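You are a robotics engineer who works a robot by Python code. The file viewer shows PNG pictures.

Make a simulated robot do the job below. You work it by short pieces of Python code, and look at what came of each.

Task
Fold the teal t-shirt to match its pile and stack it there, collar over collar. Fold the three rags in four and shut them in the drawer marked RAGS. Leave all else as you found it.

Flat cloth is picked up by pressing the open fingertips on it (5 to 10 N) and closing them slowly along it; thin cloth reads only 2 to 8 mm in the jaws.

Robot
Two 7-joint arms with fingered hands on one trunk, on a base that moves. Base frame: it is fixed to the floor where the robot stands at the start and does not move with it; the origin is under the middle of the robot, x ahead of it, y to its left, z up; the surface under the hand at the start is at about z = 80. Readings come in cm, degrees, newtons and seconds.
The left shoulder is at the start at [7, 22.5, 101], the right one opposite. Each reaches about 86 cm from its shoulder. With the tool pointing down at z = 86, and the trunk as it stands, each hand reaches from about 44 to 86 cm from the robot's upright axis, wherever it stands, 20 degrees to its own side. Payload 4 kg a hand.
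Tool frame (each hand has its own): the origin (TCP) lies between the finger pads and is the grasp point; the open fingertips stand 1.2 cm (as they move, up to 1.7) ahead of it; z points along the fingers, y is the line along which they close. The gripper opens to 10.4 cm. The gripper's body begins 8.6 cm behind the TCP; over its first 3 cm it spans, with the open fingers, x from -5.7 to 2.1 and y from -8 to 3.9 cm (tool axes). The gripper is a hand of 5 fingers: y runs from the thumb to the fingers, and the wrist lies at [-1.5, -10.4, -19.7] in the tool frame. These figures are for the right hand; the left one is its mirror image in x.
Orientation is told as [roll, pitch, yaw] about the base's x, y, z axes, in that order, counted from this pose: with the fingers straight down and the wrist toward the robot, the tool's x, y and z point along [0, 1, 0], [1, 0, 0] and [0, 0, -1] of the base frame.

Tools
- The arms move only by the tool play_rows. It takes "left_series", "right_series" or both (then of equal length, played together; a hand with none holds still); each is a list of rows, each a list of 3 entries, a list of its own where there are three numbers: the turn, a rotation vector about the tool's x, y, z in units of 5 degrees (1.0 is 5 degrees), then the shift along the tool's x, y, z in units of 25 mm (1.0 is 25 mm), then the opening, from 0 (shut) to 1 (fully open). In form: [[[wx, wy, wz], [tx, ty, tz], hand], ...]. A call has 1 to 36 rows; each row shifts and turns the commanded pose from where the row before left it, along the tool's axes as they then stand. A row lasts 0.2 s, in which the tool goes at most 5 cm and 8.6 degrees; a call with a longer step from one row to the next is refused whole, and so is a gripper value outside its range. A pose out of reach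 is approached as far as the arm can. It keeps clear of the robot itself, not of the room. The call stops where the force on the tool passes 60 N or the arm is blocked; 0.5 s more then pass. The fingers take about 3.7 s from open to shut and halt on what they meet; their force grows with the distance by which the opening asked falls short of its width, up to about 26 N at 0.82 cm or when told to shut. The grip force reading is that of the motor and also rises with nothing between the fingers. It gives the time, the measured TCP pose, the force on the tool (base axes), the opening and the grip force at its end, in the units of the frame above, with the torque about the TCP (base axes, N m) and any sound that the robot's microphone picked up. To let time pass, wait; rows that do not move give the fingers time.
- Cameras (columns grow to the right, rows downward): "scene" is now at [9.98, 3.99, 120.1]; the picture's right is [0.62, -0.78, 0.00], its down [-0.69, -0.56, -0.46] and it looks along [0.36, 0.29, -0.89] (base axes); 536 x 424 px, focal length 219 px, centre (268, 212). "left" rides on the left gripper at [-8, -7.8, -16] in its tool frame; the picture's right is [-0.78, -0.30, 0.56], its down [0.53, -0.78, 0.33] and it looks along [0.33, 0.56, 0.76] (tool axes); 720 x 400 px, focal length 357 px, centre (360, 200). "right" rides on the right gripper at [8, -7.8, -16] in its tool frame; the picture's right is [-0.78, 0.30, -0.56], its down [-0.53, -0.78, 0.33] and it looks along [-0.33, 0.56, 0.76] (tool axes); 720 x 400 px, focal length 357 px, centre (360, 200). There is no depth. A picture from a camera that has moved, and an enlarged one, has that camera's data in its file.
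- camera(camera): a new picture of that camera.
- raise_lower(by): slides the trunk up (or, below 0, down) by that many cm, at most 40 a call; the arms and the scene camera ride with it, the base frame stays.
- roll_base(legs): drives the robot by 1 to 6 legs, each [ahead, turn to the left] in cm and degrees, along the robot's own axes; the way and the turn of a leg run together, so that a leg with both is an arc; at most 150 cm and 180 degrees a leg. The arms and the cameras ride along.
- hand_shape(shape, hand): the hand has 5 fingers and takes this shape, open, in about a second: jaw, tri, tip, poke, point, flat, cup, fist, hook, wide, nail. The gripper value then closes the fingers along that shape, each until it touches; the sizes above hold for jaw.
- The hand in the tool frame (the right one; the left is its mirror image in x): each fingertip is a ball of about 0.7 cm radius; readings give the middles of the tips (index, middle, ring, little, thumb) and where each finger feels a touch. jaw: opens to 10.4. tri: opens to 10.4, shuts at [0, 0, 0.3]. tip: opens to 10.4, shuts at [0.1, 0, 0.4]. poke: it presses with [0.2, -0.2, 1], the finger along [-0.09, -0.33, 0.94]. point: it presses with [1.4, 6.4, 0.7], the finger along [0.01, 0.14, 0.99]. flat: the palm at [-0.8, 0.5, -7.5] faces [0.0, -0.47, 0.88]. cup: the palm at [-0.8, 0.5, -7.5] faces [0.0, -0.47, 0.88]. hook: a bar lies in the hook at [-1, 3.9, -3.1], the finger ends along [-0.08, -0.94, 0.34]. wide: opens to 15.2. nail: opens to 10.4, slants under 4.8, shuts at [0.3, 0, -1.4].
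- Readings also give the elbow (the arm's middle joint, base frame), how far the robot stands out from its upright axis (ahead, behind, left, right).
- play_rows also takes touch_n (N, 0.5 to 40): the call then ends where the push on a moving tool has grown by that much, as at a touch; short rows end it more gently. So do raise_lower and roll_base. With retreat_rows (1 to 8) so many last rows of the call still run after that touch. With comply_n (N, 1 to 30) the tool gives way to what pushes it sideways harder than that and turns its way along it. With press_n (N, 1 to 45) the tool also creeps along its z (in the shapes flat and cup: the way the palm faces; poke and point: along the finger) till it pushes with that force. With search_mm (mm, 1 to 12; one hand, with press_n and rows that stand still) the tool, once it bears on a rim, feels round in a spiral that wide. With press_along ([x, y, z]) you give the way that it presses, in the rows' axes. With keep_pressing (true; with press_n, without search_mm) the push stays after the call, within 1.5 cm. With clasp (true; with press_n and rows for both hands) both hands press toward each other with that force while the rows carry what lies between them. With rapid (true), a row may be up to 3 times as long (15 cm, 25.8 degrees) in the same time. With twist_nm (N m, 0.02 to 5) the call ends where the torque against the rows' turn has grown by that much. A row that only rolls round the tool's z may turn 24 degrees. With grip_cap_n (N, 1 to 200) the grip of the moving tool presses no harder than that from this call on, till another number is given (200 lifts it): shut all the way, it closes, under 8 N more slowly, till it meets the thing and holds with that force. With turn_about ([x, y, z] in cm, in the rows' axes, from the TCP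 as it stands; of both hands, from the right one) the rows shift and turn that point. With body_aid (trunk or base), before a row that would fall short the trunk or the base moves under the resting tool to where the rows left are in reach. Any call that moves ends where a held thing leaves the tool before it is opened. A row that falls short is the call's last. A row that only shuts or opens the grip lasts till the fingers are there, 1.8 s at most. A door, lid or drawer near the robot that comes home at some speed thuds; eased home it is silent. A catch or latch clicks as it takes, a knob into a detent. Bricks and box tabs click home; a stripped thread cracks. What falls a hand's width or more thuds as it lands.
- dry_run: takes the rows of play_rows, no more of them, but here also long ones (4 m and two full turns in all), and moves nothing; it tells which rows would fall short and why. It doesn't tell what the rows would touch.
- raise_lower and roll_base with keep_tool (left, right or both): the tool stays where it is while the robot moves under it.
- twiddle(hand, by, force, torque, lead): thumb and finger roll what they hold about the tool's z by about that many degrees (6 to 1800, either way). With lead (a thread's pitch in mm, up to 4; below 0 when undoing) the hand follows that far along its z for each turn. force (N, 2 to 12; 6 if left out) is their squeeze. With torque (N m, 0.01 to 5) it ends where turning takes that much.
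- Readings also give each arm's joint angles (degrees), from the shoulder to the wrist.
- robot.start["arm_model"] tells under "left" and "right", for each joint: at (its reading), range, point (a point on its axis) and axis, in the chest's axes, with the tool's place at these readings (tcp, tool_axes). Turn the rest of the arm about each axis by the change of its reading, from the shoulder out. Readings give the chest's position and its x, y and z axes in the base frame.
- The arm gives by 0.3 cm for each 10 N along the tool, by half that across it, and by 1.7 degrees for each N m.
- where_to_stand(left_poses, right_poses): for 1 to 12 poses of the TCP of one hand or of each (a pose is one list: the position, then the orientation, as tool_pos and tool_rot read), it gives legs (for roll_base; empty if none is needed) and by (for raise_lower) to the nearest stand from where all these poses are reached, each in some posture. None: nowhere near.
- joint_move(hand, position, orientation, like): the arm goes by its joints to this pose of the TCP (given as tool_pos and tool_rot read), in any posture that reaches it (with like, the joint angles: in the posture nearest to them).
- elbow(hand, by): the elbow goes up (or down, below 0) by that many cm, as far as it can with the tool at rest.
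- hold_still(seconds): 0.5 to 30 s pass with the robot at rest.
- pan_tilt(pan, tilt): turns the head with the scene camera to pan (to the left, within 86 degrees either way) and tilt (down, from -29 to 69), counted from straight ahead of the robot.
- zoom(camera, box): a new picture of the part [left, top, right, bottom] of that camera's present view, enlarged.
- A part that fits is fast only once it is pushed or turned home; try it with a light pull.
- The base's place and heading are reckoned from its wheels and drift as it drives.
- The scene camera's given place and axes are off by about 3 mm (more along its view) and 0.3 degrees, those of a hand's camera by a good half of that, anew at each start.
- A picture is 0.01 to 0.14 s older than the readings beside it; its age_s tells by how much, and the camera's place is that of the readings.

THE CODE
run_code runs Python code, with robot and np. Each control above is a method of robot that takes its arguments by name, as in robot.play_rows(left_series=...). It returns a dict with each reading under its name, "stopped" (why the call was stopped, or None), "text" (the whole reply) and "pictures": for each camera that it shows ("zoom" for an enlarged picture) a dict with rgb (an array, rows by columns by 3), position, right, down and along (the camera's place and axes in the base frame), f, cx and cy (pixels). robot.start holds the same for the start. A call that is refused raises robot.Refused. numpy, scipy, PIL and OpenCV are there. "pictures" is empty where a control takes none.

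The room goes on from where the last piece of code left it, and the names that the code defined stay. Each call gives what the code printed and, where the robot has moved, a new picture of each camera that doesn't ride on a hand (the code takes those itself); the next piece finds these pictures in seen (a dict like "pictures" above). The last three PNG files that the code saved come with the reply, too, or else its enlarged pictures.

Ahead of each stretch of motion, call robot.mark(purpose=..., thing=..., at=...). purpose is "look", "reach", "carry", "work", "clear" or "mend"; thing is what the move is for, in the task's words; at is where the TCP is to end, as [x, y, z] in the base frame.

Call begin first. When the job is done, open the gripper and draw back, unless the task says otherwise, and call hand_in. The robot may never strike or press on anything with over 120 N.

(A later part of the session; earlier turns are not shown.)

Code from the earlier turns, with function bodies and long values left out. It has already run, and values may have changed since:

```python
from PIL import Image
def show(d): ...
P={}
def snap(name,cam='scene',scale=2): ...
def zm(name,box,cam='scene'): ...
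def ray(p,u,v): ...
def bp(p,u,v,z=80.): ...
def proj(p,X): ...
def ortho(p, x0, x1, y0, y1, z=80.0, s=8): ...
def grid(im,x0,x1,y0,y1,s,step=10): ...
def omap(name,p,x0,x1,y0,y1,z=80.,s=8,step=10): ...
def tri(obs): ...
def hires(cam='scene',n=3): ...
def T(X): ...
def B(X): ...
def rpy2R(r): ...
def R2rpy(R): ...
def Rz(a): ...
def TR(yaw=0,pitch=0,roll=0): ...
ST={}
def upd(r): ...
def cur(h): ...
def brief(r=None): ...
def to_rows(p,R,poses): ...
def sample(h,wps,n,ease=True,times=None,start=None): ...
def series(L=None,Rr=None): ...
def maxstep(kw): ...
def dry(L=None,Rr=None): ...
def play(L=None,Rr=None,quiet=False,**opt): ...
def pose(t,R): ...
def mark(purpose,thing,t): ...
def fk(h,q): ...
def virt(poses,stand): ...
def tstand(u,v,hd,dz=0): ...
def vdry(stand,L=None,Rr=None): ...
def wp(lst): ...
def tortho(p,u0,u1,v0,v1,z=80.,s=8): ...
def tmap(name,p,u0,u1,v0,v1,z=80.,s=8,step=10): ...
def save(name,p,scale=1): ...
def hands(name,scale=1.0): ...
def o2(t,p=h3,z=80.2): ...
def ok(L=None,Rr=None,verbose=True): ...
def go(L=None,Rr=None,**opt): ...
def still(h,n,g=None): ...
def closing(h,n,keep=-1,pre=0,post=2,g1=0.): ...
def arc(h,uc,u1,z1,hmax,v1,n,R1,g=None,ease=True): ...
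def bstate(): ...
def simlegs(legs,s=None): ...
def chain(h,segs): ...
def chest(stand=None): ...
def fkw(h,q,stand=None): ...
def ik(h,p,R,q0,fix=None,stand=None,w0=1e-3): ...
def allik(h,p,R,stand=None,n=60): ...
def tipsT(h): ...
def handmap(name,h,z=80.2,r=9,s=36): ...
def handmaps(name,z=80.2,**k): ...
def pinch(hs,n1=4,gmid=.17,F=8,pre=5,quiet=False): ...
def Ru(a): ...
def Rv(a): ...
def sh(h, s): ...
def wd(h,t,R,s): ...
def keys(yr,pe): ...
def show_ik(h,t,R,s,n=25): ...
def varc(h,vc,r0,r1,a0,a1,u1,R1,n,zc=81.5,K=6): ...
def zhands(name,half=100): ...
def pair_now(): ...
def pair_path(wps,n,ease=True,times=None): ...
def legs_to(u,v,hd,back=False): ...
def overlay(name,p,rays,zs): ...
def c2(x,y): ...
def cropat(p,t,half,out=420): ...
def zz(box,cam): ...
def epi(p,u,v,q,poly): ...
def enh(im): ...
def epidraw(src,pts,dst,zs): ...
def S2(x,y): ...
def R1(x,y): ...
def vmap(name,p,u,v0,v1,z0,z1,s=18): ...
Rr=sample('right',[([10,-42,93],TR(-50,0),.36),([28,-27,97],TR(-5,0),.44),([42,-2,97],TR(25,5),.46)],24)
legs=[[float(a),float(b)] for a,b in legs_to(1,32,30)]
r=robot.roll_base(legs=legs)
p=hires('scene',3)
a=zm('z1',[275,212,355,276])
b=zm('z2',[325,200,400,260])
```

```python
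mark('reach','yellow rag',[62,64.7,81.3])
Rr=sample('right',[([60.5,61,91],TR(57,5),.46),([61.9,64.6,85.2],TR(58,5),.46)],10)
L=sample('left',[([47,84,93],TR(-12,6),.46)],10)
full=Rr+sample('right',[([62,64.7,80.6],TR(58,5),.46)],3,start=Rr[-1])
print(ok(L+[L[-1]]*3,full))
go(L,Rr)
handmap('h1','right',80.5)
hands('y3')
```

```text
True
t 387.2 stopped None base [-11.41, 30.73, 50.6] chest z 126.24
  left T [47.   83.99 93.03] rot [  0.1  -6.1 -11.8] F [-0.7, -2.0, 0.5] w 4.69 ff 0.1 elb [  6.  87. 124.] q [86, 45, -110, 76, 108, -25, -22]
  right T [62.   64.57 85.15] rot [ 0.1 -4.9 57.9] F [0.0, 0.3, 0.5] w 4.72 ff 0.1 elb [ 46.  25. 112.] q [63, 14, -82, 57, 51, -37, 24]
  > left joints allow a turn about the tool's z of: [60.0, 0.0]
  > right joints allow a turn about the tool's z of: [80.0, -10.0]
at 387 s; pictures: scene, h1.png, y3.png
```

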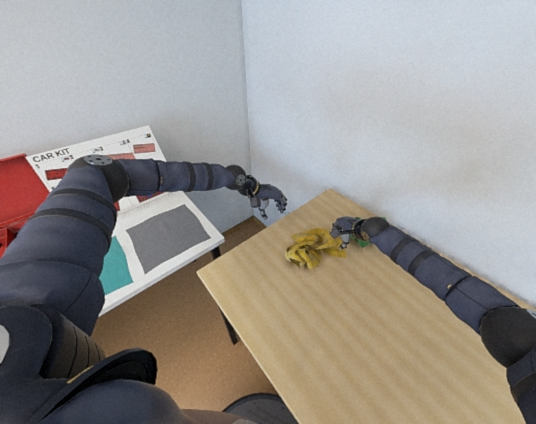

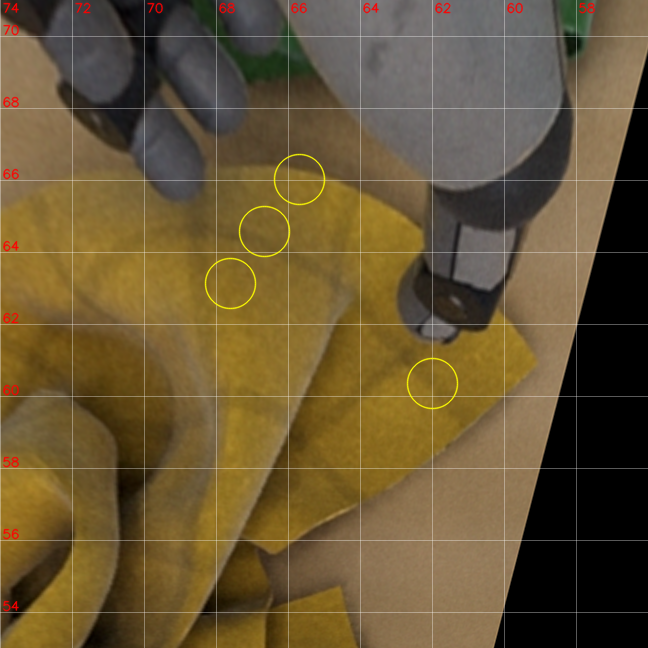

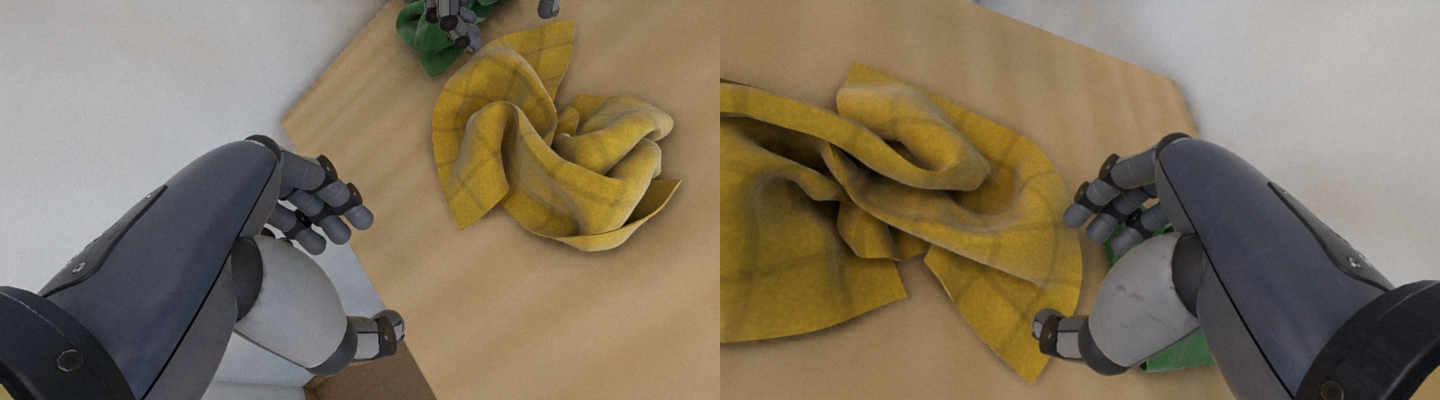

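```python
Rr=sample('right',[([62.05,64.15,82.1],TR(58,5),.46)],3)
go(None,Rr,quiet=True)
play(None,still('right',5),press_n=8,keep_pressing=True,quiet=True)
print(T(cur('right')[0]),ST['right_force'],ST['right_fingertips'])
play(None,closing('right',4,0,post=0,g1=.25),press_n=8,keep_pressing=True,quiet=True)
print(T(cur('right')[0]),ST['right_force'],ST['right_fingertips'])
a=zz([220,150,460,390],'right'); Image.fromarray(a['rgb']).save('h2.png')
```

```text
[62.06 64.23 81.51] [-1.8, 0.2, 8.8] [[0.66, 3.14, 0.4], [-1.07, 3.12, 0.39], [-2.81, 3.07, 0.0], [-4.15, 3.27, -1.17], [-0.04, -3.21, 0.34]]
[62.15 64.32 80.98] [1.0, 0.9, 4.6] [[0.52, 1.48, 0.31], [-1.14, 1.7, 0.28], [-2.8, 1.54, 0.03], [-4.15, 1.8, -1.17], [0.08, -0.59, -0.09]]
at 392 s; pictures: scene, h2.png
```

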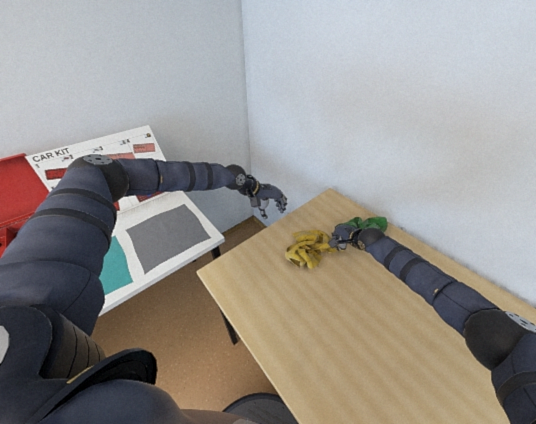

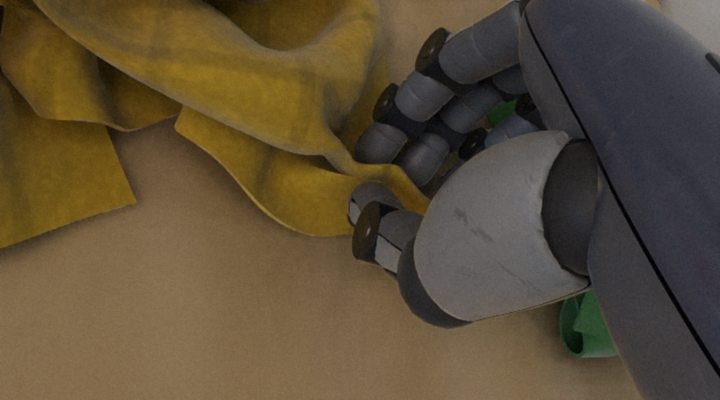

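```python
play(None,closing('right',3,0,post=2,g1=0),press_n=8,quiet=True)
print(T(cur('right')[0]),ST['right_force'],ST['right_fingertips'],ST['right_gripper_width'])
mark('reach','yellow rag',[56,76.6,81.3])
Rr=sample('right',[([62.2,63,85],TR(60,3),0),([62,59.5,86.5],TR(62,0),0)],8)
L=sample('left',[([53.5,78.5,89],TR(-12,5),.46),([55.9,76.8,85.2],TR(-12,5),.46)],8)
fullL=L+sample('left',[([56,76.7,80.6],TR(-12,5),.46)],3,start=L[-1])
print(ok(fullL,Rr+[Rr[-1]]*3))
go(L,Rr)
handmap('h1','left',80.5)
hands('y4'); print(ST['right_fingertips'])
```

```text
[62.19 64.38 81.06] [-1.7, 0.4, 8.8] [[0.65, 1.16, 0.28], [-1.08, 1.18, 0.32], [-2.8, 0.75, 0.0], [-4.22, 1.03, -1.2], [0.18, -0.3, 0.03]] 0.9
True
t 396.2 stopped None base [-11.41, 30.73, 50.6] chest z 126.13
  left T [55.92 76.75 85.08] rot [ -0.1  -4.9 -12.3] F [0.3, 0.0, 0.5] w 4.69 ff 0.0 elb [ 17.  80. 118.] q [76, 23, -109, 53, 111, -22, -24]
  right T [61.92 59.36 85.99] rot [-0.2  0.4 62.2] F [0.3, 0.3, -0.7] w 0.35 ff 26.0 elb [ 48.  21. 113.] q [64, 22, -82, 65, 60, -43, 16]
  > left joints allow a turn about the tool's z of: [30.0, 0.0]
  > right joints allow a turn about the tool's z of: [100.0, -50.0]
[[0.79, 1.22, 0.42], [-1.25, 1.04, 0.41], [-2.81, 0.56, -0.04], [-4.13, 0.67, -1.27], [0.26, -0.09, -0.03]]
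at 397 s; pictures: scene, h1.png, y4.png
```

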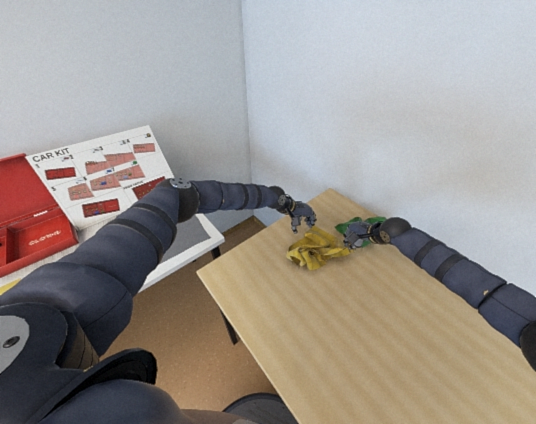

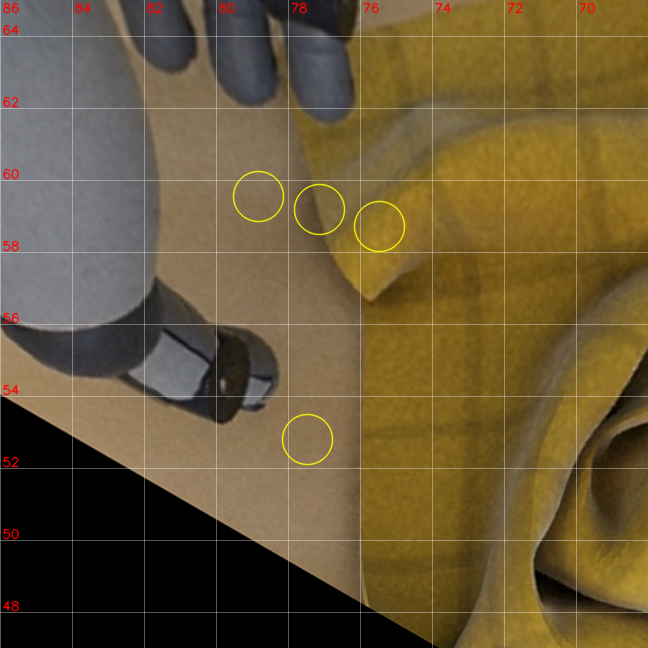

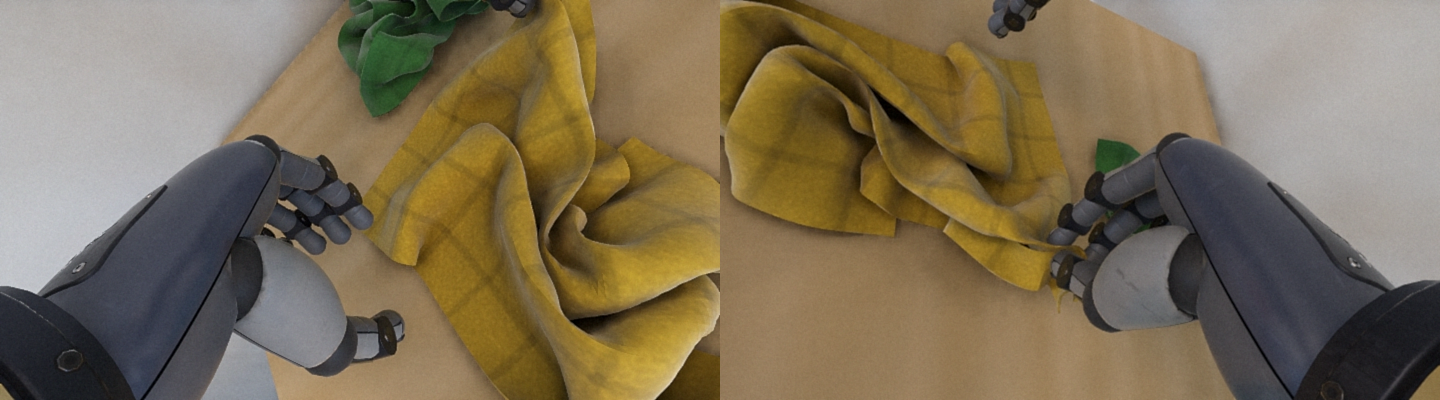

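```python
pr=zz([180,20,420,200],'right')
a=tmap('m1',pr,50,74,62,86,80.5,s=30,step=2)
ps=zm('z1',[275,205,375,285])
b=tmap('m2',ps,50,74,62,86,80.5,s=30,step=2)
Image.fromarray(np.hstack([a,b])).save('m1.png')
Image.fromarray(pr['rgb']).save('m2.png')
```

```text
at 397 s; pictures: z1.png, m1.png, m2.png
```

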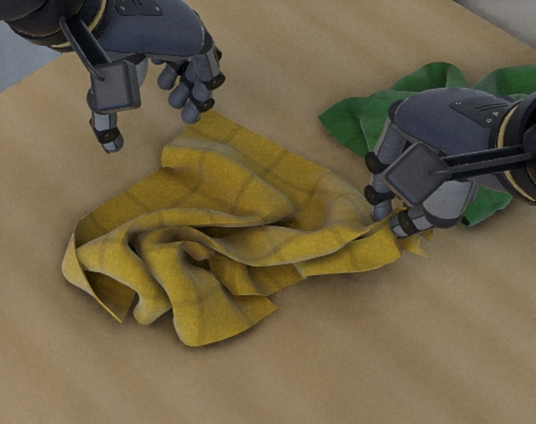

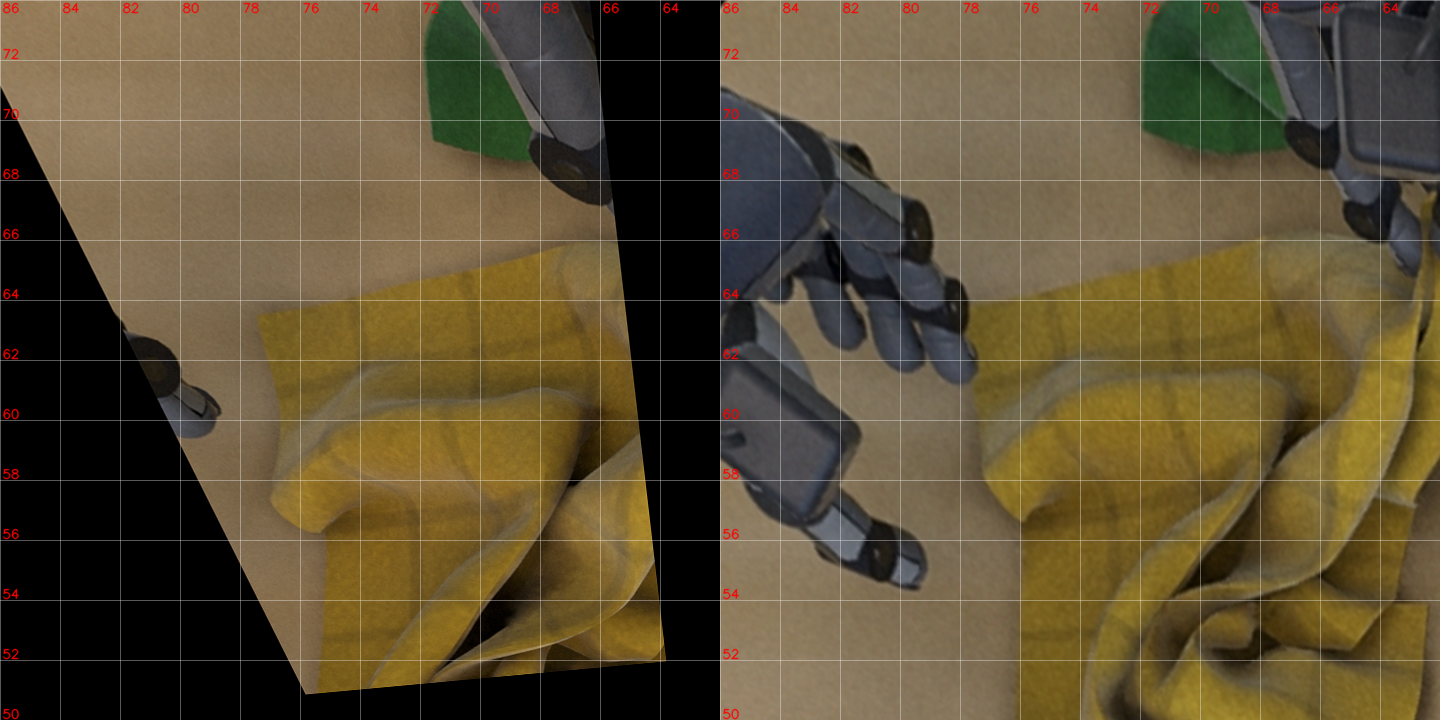

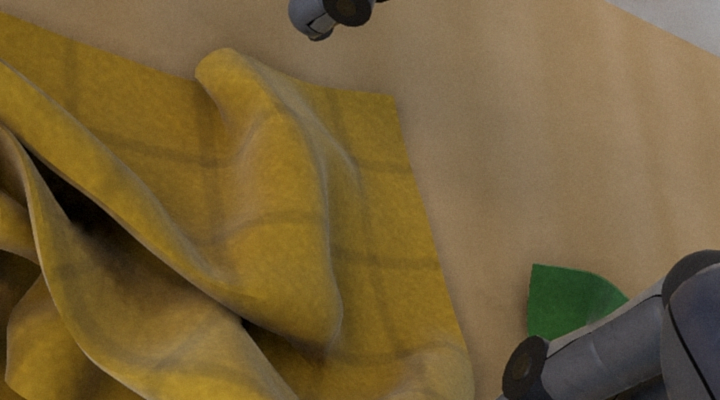

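```python
mark('reach','yellow rag',[62.7,75.2,81.3])
r=robot.raise_lower(by=-11,keep_tool='both'); upd(r); brief(r)
L=sample('left',[([61.5,75.5,85],TR(2,4),.40),([62.6,75.2,82.6],TR(3,4),.40)],6)
fullL=L+sample('left',[([62.7,75.2,80.6],TR(3,4),.40)],2,start=L[-1])
print(ok(fullL,None))
go(L,None)
handmap('h1','left',80.5)
hands('y5')
```

```text
t 398.7 stopped None base [-11.41, 30.73, 50.6] chest z 115.19
  left T [55.95 76.8  85.14] rot [ -0.   -4.9 -12.3] F [-0.2, -0.7, -0.6] w 4.69 ff 0.0 elb [ 15.  82. 115.] q [91, 28, -114, 66, 108, -27, -11]
  right T [61.97 59.42 86.04] rot [-0.1  0.4 62.2] F [-2.1, 1.3, 0.8] w 0.26 ff 26.1 elb [ 50.  20. 107.] q [74, 26, -80, 75, 64, -54, 19]
True
t 400.4 stopped None base [-11.41, 30.73, 50.6] chest z 115.2
  left T [62.64 75.16 82.59] rot [-0.3 -4.   3. ] F [-1.7, -1.7, 1.0] w 4.24 ff 0.0 elb [ 22.  76. 113.] q [88, 11, -121, 48, 102, -26, 13]
  right T [61.96 59.4  85.96] rot [-0.1  0.4 62.2] F [-0.3, 0.3, -0.1] w 0.26 ff 25.4 elb [ 50.  20. 107.] q [74, 26, -80, 75, 64, -54, 19]
  > left joints allow a turn about the tool's z of: [0.0, 0.0]
at 400 s; pictures: scene, h1.png, y5.png
```

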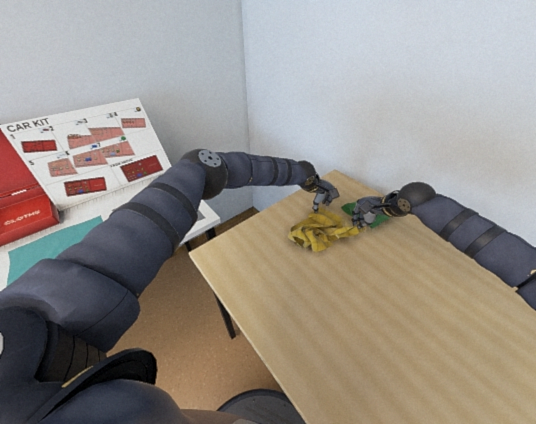

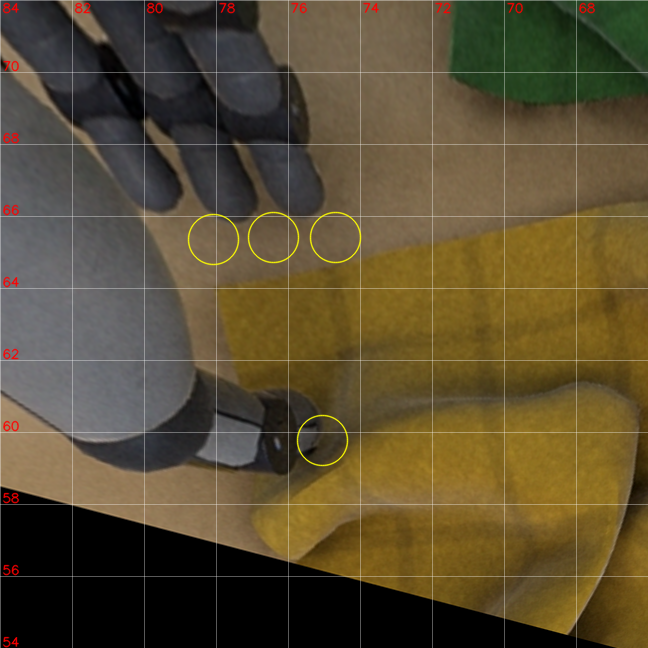

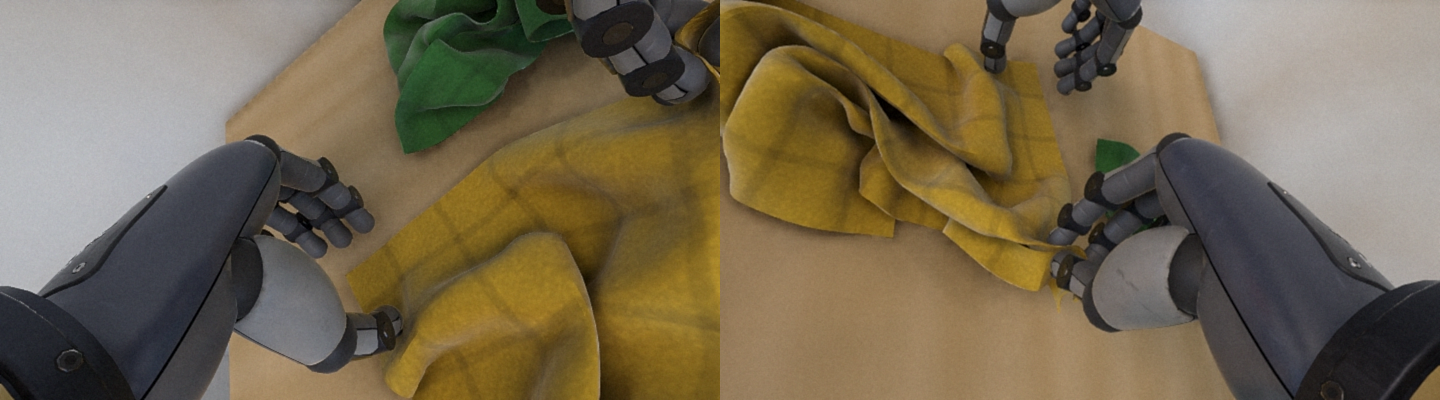

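```python
L=sample('left',[([63.0,75.3,82.0],TR(3,4),.40)],1)
L=L+[L[-1]]*5
play(L,None,press_n=8,keep_pressing=True,quiet=True)
print(T(cur('left')[0]),ST['left_force'],ST['left_fingertips'])
play(closing('left',4,0,post=0,g1=.2),None,press_n=8,keep_pressing=True,quiet=True)
print(T(cur('left')[0]),ST['left_force'],ST['left_fingertips'])
a=zz([260,150,500,390],'left'); Image.fromarray(a['rgb']).save('h2.png')
a=zz([220,0,420,130],'right'); Image.fromarray(a['rgb']).save('h3.png')
```

```text
[62.98 75.29 81.45] [-1.7, -0.7, 8.1] [[-0.63, 2.73, 0.33], [1.09, 2.81, 0.37], [2.76, 2.86, 0.0], [4.19, 2.97, -1.17], [0.04, -2.91, 0.35]]
[63.1  75.33 81.05] [-0.3, 0.8, 4.9] [[-0.62, 1.07, 0.2], [1.11, 1.47, 0.31], [2.61, 1.33, 0.09], [4.29, 1.57, -1.18], [-0.1, -0.21, -0.19]]
at 404 s; pictures: scene, h2.png, h3.png
```

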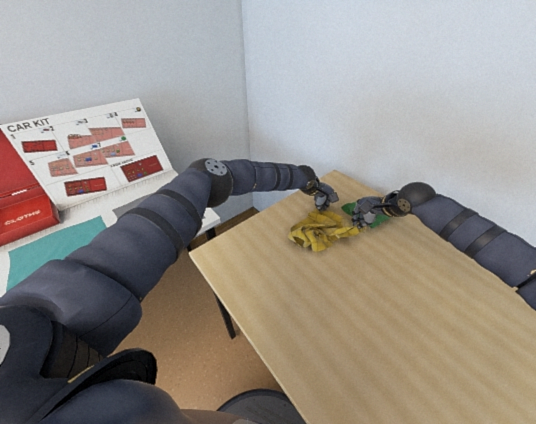

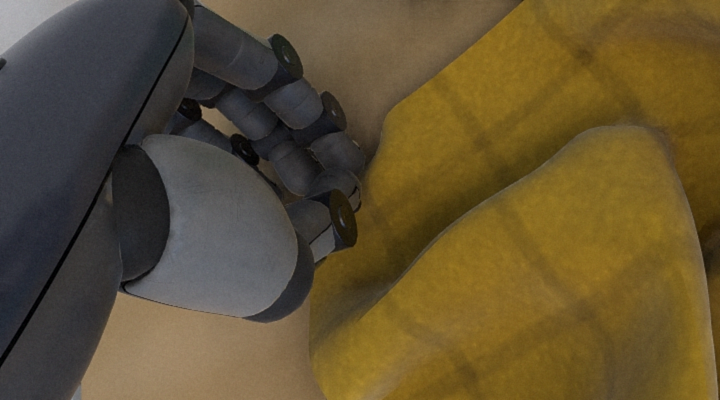

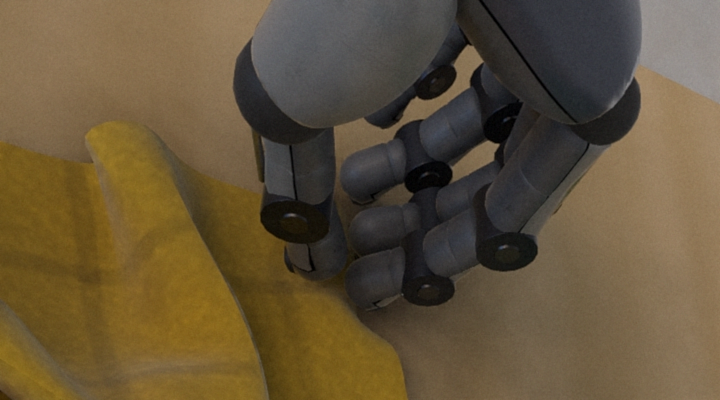

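```python
mark('mend','yellow rag',[61,75,81.3])
L=chain('left',[([([63.0,75.3,83.3],TR(0,4),.22)],2),([([61.2,75.0,84.0],TR(-18,3),.50)],6)])
go(L,None)
handmap('h1','left',80.5)
a=zz([200,0,440,160],'right'); Image.fromarray(a['rgb']).save('h3.png')
hands('y6')
```

```text
t 406.3 stopped None base [-11.41, 30.73, 50.6] chest z 115.19
  left T [61.15 74.97 83.51] rot [  0.   -2.7 -18.1] F [-1.6, 0.2, -0.5] w 5.06 ff 0.0 elb [ 21.  77. 110.] q [82, 14, -100, 42, 114, -40, -31]
  right T [61.98 59.39 85.94] rot [-0.1  0.4 62.1] F [-0.4, 1.6, -0.2] w 0.26 ff 26.0 elb [ 50.  20. 107.] q [74, 26, -80, 75, 64, -54, 19]
  > left joints allow a turn about the tool's z of: [10.0, -10.0]
at 406 s; pictures: scene, h1.png, h3.png, y6.png
```

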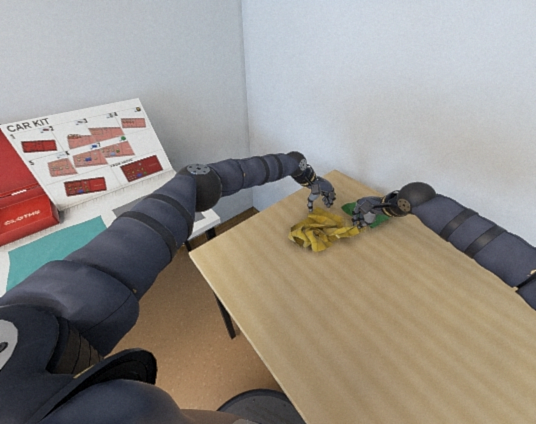

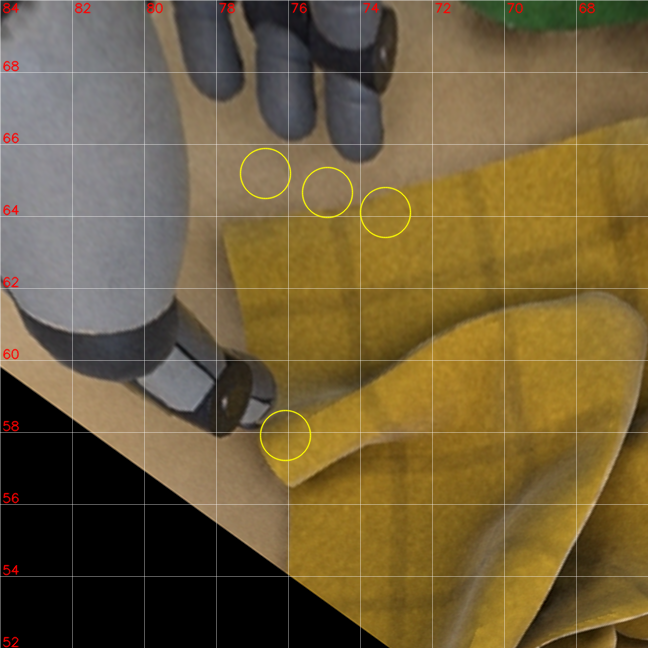

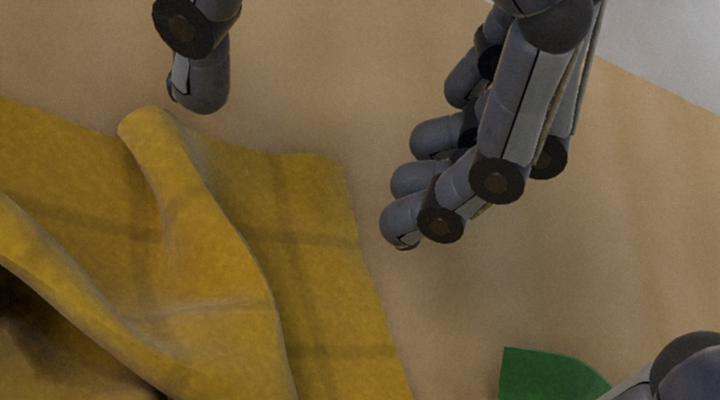

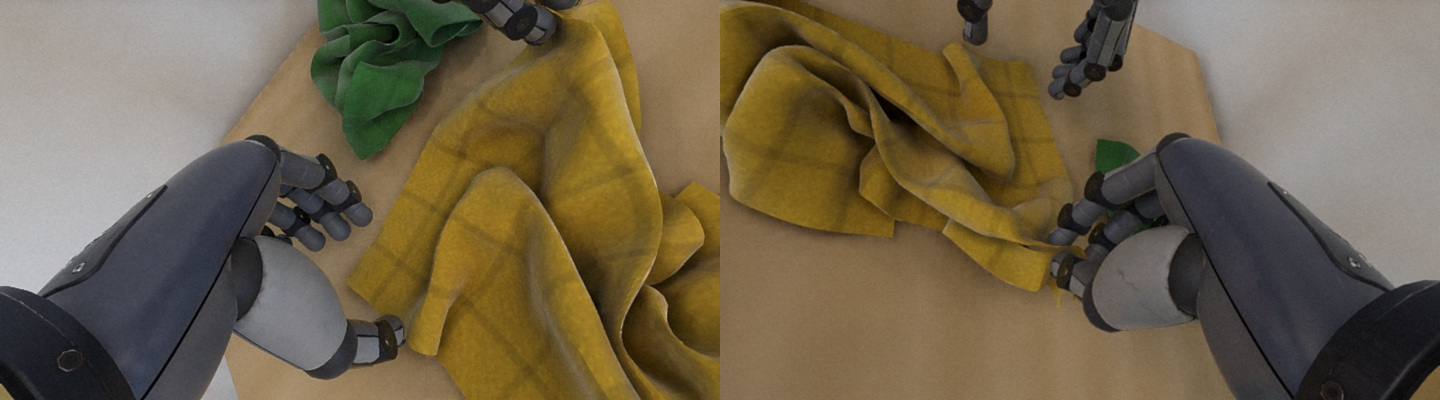

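```python
L=sample('left',[([60.8,74.4,82.1],TR(-18,1),.50)],2)
go(L,None,quiet=True)
play(still('left',5),None,press_n=9,keep_pressing=True,quiet=True)
print(T(cur('left')[0]),ST['left_force'],ST['left_fingertips'])
a0=zz([220,0,420,130],'right')
play(closing('left',4,0,post=0,g1=.32),None,press_n=9,keep_pressing=True,quiet=True)
print(T(cur('left')[0]),ST['left_force'],ST['left_fingertips'])
a=zz([260,150,500,390],'left'); Image.fromarray(a['rgb']).save('h2.png')
a=zz([220,0,420,130],'right'); Image.fromarray(np.hstack([a0['rgb'],a['rgb']])).save('h3.png')
```

```text
[60.88 74.33 81.37] [-0.3, 0.2, 7.0] [[-0.68, 3.31, 0.37], [1.03, 3.34, 0.37], [2.82, 3.32, -0.09], [4.19, 3.51, -1.2], [0.12, -3.47, 0.31]]
[60.98 74.31 81.23] [-0.3, -2.3, 9.5] [[-0.6, 1.95, 0.42], [1.13, 2.18, 0.26], [2.79, 1.69, 0.01], [4.27, 1.87, -1.2], [-0.11, -1.63, 0.19]]
at 410 s; pictures: scene, h2.png, h3.png
```

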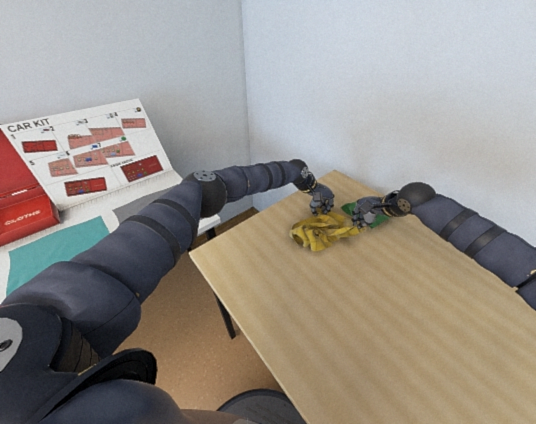

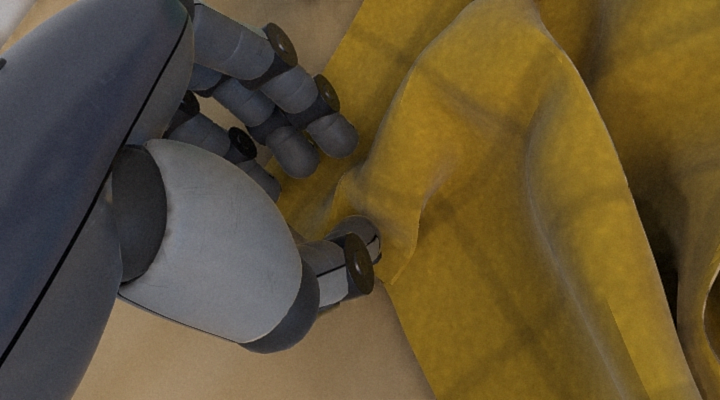

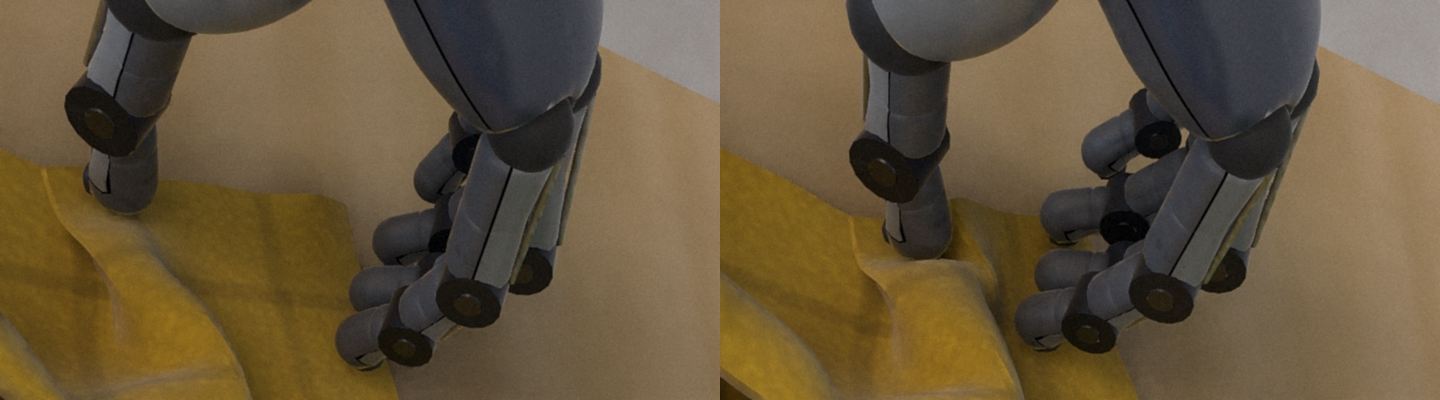

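```python
play(closing('left',5,0,post=2,g1=0),None,press_n=9,quiet=True)
print(T(cur('left')[0]),ST['left_force'],ST['left_fingertips'],ST['left_gripper_width'])
a=zz([260,150,500,390],'left'); Image.fromarray(a['rgb']).save('h2.png')
a=zz([220,0,420,130],'right'); Image.fromarray(a['rgb']).save('h3.png')
```

```text
[60.88 74.44 81.16] [-1.5, 2.6, 10.8] [[-0.62, 1.17, 0.3], [1.08, 0.79, 0.19], [2.72, 0.65, -0.04], [4.25, 1.03, -1.2], [-0.22, -0.35, -0.15]] 0.94
at 412 s; pictures: scene, h2.png, h3.png
```

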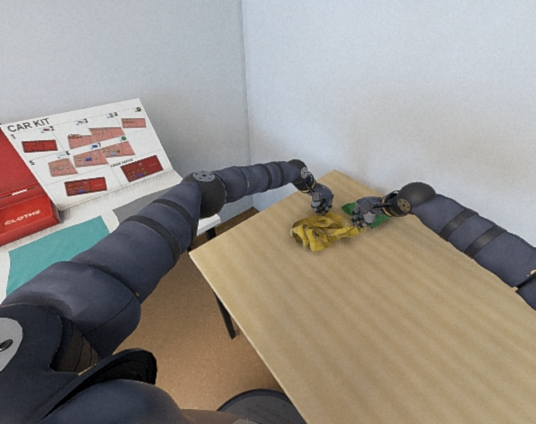

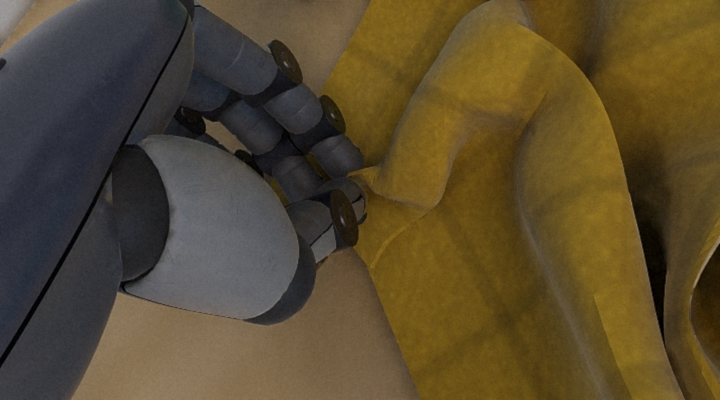

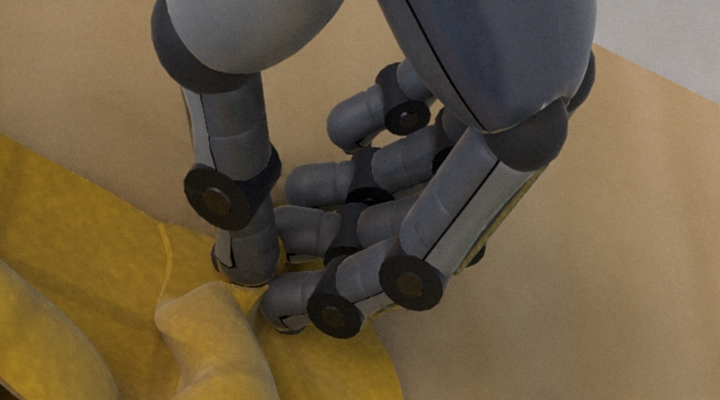

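```python
def rel(a,l,z,s=None):
    u,v,hd=bstate() if s is None else s; h=np.radians(hd)
    return [u+a*np.cos(h)-l*np.sin(h),v+a*np.sin(h)+l*np.cos(h),z]
def torel(t):
    u,v,hd=bstate(); h=np.radians(hd); d=np.array(t[:2])-[u,v]
    return np.array([d[0]*np.cos(h)+d[1]*np.sin(h),-d[0]*np.sin(h)+d[1]*np.cos(h),t[2]])
hd=bstate()[2]
print(torel(T(cur('left')[0])),torel(T(cur('right')[0])))
mark('work','yellow rag',rel(60,10.6,113))
L=sample('left',[([59.8,74.3,88],TR(-15,1),0),(rel(65,9.5,101),TR(hd-35,0),0),(rel(60,10.6,113),TR(hd-31,0),0)],14)
Rr=sample('right',[([61.5,58.5,90],TR(66,0),0),(rel(64,-9.5,101),TR(hd+50,0),0),(rel(60,-10.6,113),TR(hd+60,0),0)],14)
go(L,Rr)
print(ST['left_fingertips'],ST['right_fingertips'])
p=hires('scene',3); P['y7']=p; Image.fromarray(p['rgb']).save('s1.png')
hands('y7')
```

```text
[73.08  6.65 81.16] [66.51 -6.98 86.06]
t 415.6 stopped None base [-11.41, 30.73, 50.6] chest z 115.25
  left T [ 47.97  71.34 112.58] rot [-0.3  0.6 -2.1] F [1.1, -0.6, -1.4] w 0.0 ff 25.9 elb [  8.  83. 130.] q [123, 35, -108, 89, 104, -58, 22]
  right T [ 57.99  53.05 112.92] rot [-0.  -0.2 89.3] F [-1.5, 2.8, -0.5] w 0.23 ff 26.3 elb [ 51.  16. 118.] q [95, 33, -66, 79, 97, -81, -12]
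  > left joints allow a turn about the tool's z of: [90.0, -140.0]
  > right joints allow a turn about the tool's z of: [170.0, -60.0]
[[-0.71, 1.28, 0.6], [1.1, 0.12, 0.18], [2.61, 0.11, 0.03], [4.23, 0.29, -1.21], [-0.45, 0.06, -0.09]] [[0.94, 1.2, 0.53], [-1.25, 0.85, 0.36], [-2.87, 0.39, -0.03], [-4.2, 0.59, -1.27], [0.47, -0.05, -0.03]]
at 417 s; pictures: scene, s1.png, y7.png
```

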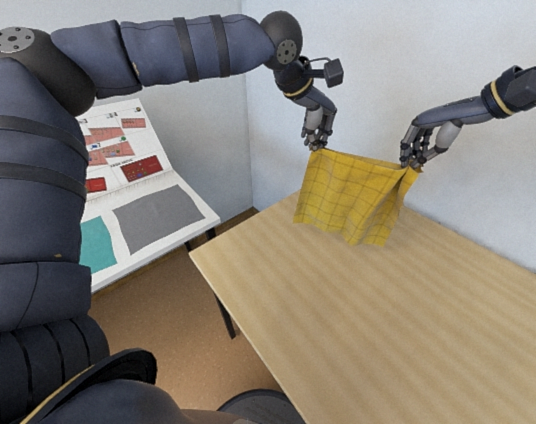

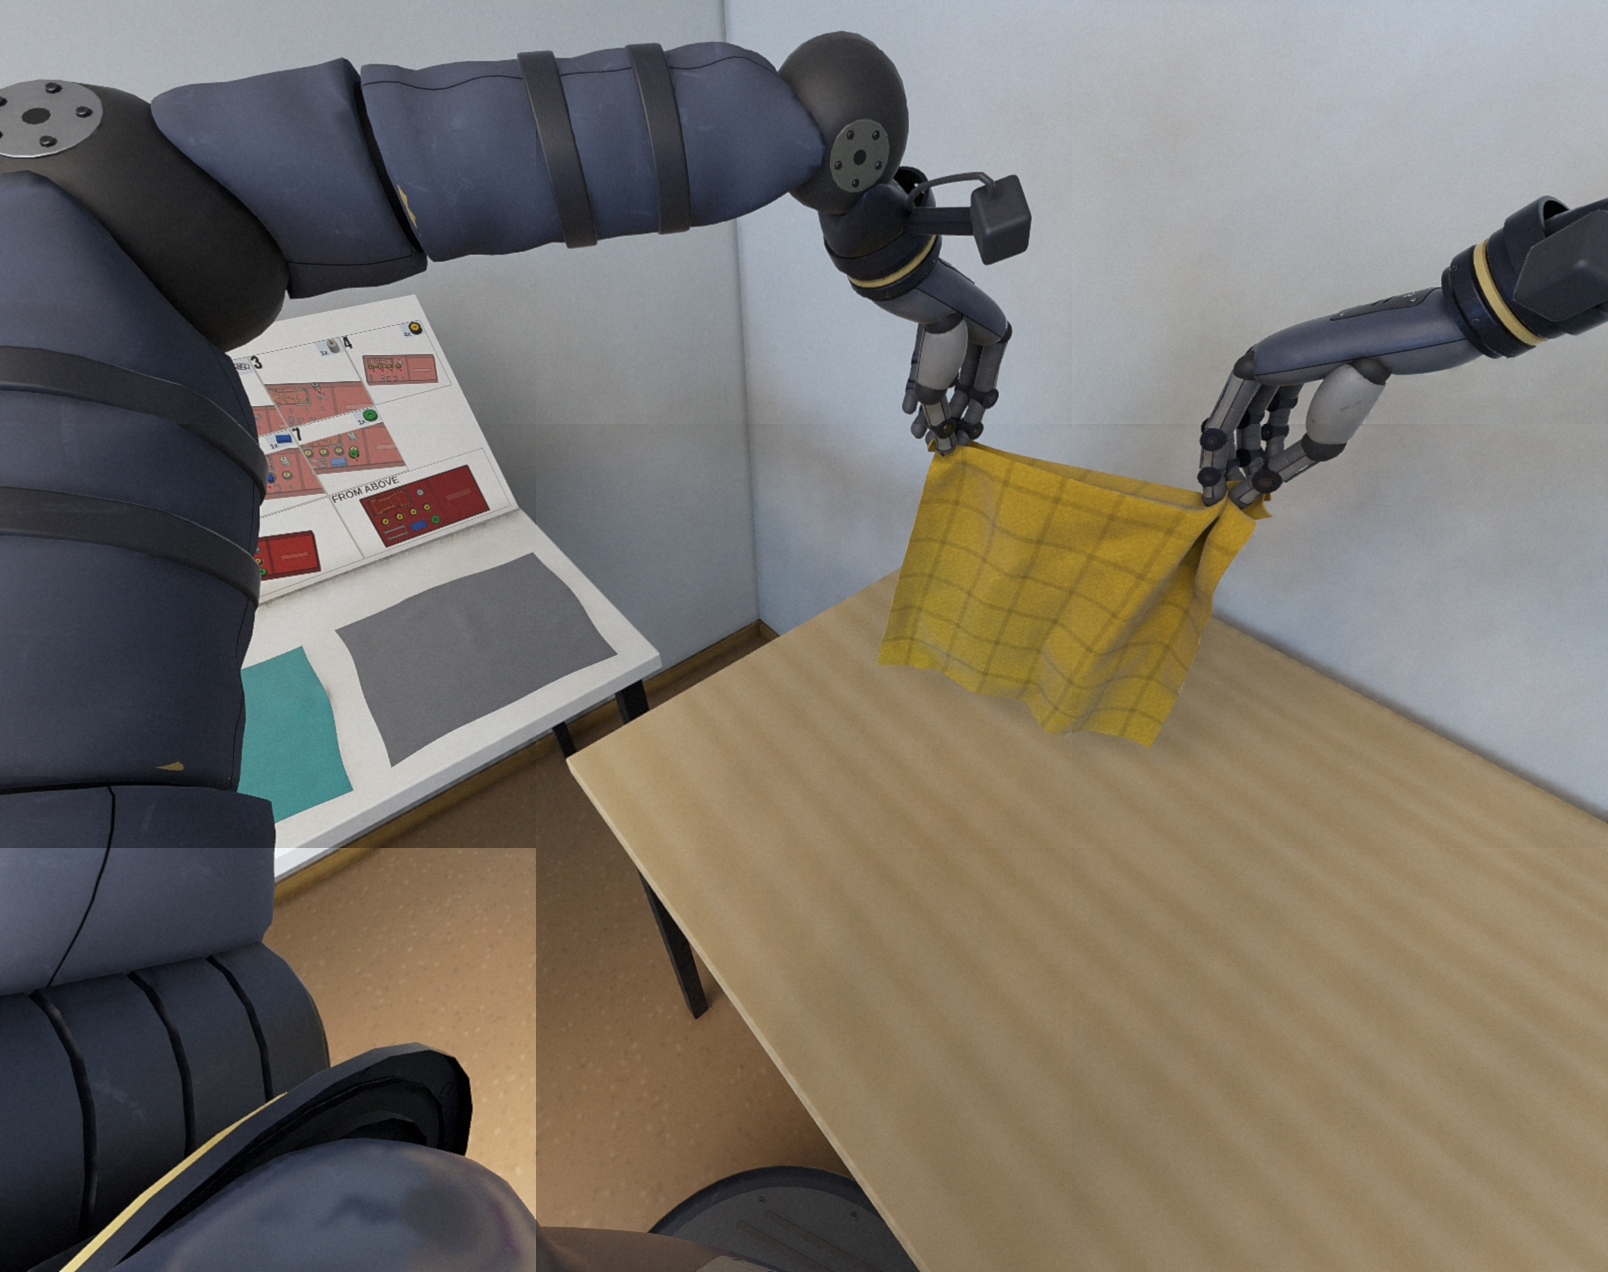

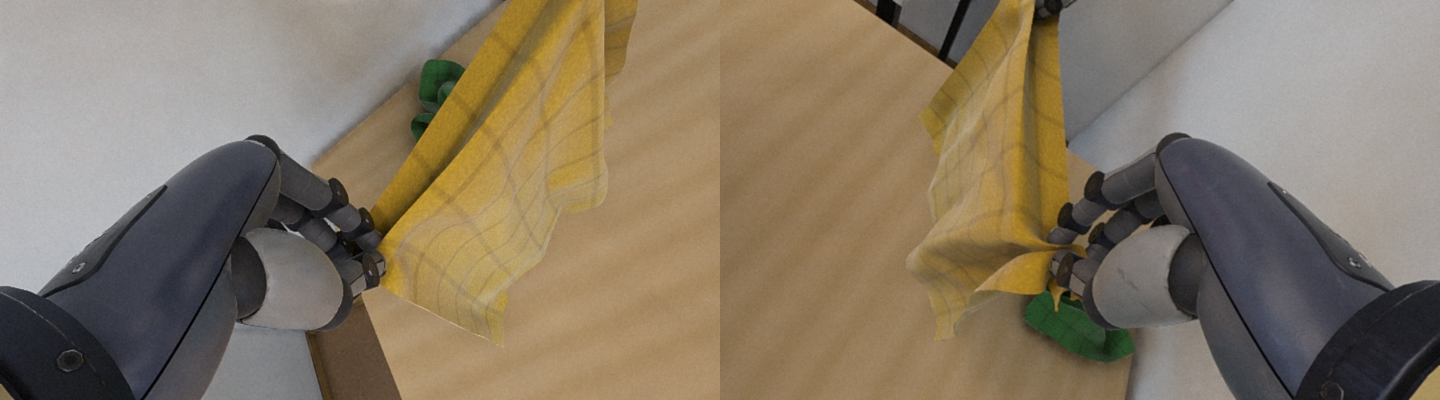

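```python
a=tri([(P['y7'],879,663),(P['y7L'],503,346)]); b=tri([(P['y7'],1153,746),(P['y7R'],217,340)])
print(a,b)
c=tri([(P['y7'],879,663),(P['y7R'],214,140)]); print(c)
Image.fromarray(zz([330,0,690,360],'left')['rgb']).save('h2.png')
Image.fromarray(zz([100,0,460,360],'right')['rgb']).save('h3.png')
zm('z1',[280,130,440,260])
```

```text
(array([15.11, 82.91, 89.98]), [array([0.8, 0.2]), array([-0.4,  0.8])]) (array([36.5 , 67.95, 87.13]), [array([-0.7, -0.5]), array([-0.3,  0.7])])
(array([17.05, 85.03, 85.73]), [array([ 7. , 10.1]), array([ 5.2, -8.4])])
at 419 s; pictures: h2.png, h3.png, z1.png
```

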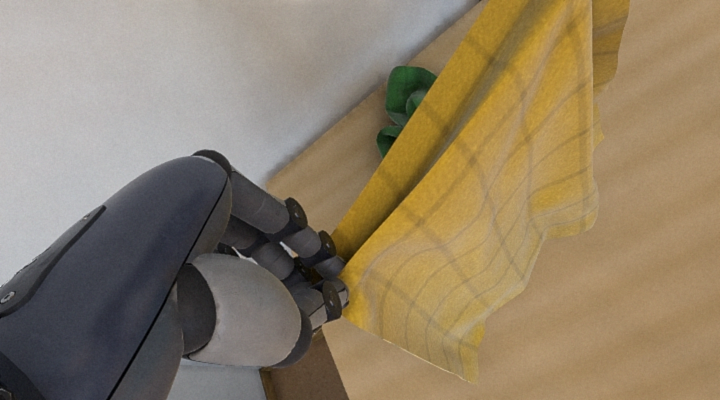

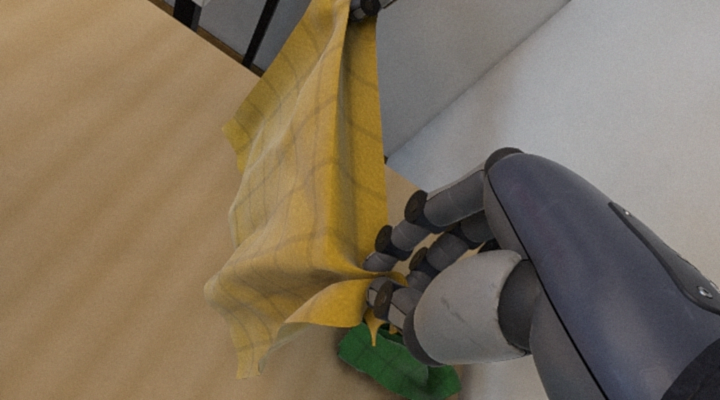

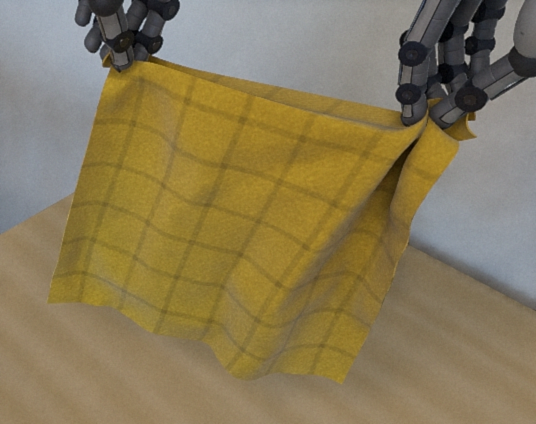

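```python
mark('work','yellow rag',[60,38,113])
r=robot.roll_base(legs=[[0,-34]]); upd(r); brief(r); print(bstate())
hd=bstate()[2]
def slay(lat=-2.,sp=21.8,dzL=-3.,yl=-31,yr=62):
    # (ahead, z of the right hand)
    pts=[(68.5,110),(66.5,107),(58.5,100.3),(50.3,92.0)]
    L=[(rel(a,lat+sp/2,z+dzL),TR(hd+yl,0),0) for a,z in pts]
    Rr=[(rel(a,lat-sp/2,z),TR(hd+yr,0),0) for a,z in pts]
    return L,Rr
Lw,Rw=slay()
tm=[3,4.3,7.3,10.3]
L=sample('left',Lw,20,times=tm); Rr=sample('right',Rw,20,times=tm)
print(ok(L,Rr))
```

```text
t 421.6 stopped None base [-11.02, 30.9, 16.6] chest z 115.25
  left T [ 61.54  38.17 112.51] rot [ -0.2   0.6 -36.4] F [1.1, -2.6, -1.2] w 0.0 ff 26.0 elb [ 35.  70. 130.] q [123, 35, -108, 89, 104, -58, 22]
  right T [ 59.56  17.38 112.91] rot [ 0.1 -0.2 55. ] F [-1.5, 3.8, -0.4] w 0.23 ff 25.5 elb [ 33.  -9. 118.] q [95, 33, -66, 79, 97, -81, -12]
[ 0.9  32.79 -4.6 ]
True
at 422 s; pictures: scene
```

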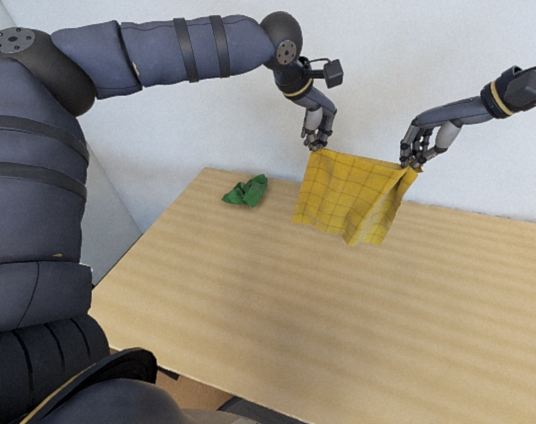

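```python
Lw,Rw=slay(sp=20.8)
mark('work','yellow rag',Lw[-1][0])
L=sample('left',Lw,20,times=tm); Rr=sample('right',Rw,20,times=tm)
go(L,Rr)
p=hires('scene',3); P['y8']=p
zm('z1',[280,160,480,320])
tmap('m1',p,40,80,5,50,80.3,s=18,step=5)
hands('y8')
```

```text
t 426.1 stopped None base [-11.02, 30.9, 16.6] chest z 115.09
  left T [51.75 37.07 89.12] rot [  0.2  -0.2 -35.4] F [0.3, -1.5, 0.9] w 0.0 ff 25.7 elb [ 37.  72. 122.] q [107, 39, -123, 118, 54, -44, 68]
  right T [50.16 16.41 91.92] rot [ 0.  -0.1 57.3] F [-1.3, 3.8, 0.3] w 0.23 ff 26.4 elb [ 25. -16. 108.] q [71, 50, -72, 110, 83, -60, -6]
  > left joints allow a turn about the tool's z of: [20.0, -130.0]
  > right joints allow a turn about the tool's z of: [160.0, -170.0]
at 427 s; pictures: scene, z1.png, m1.png, y8.png
```

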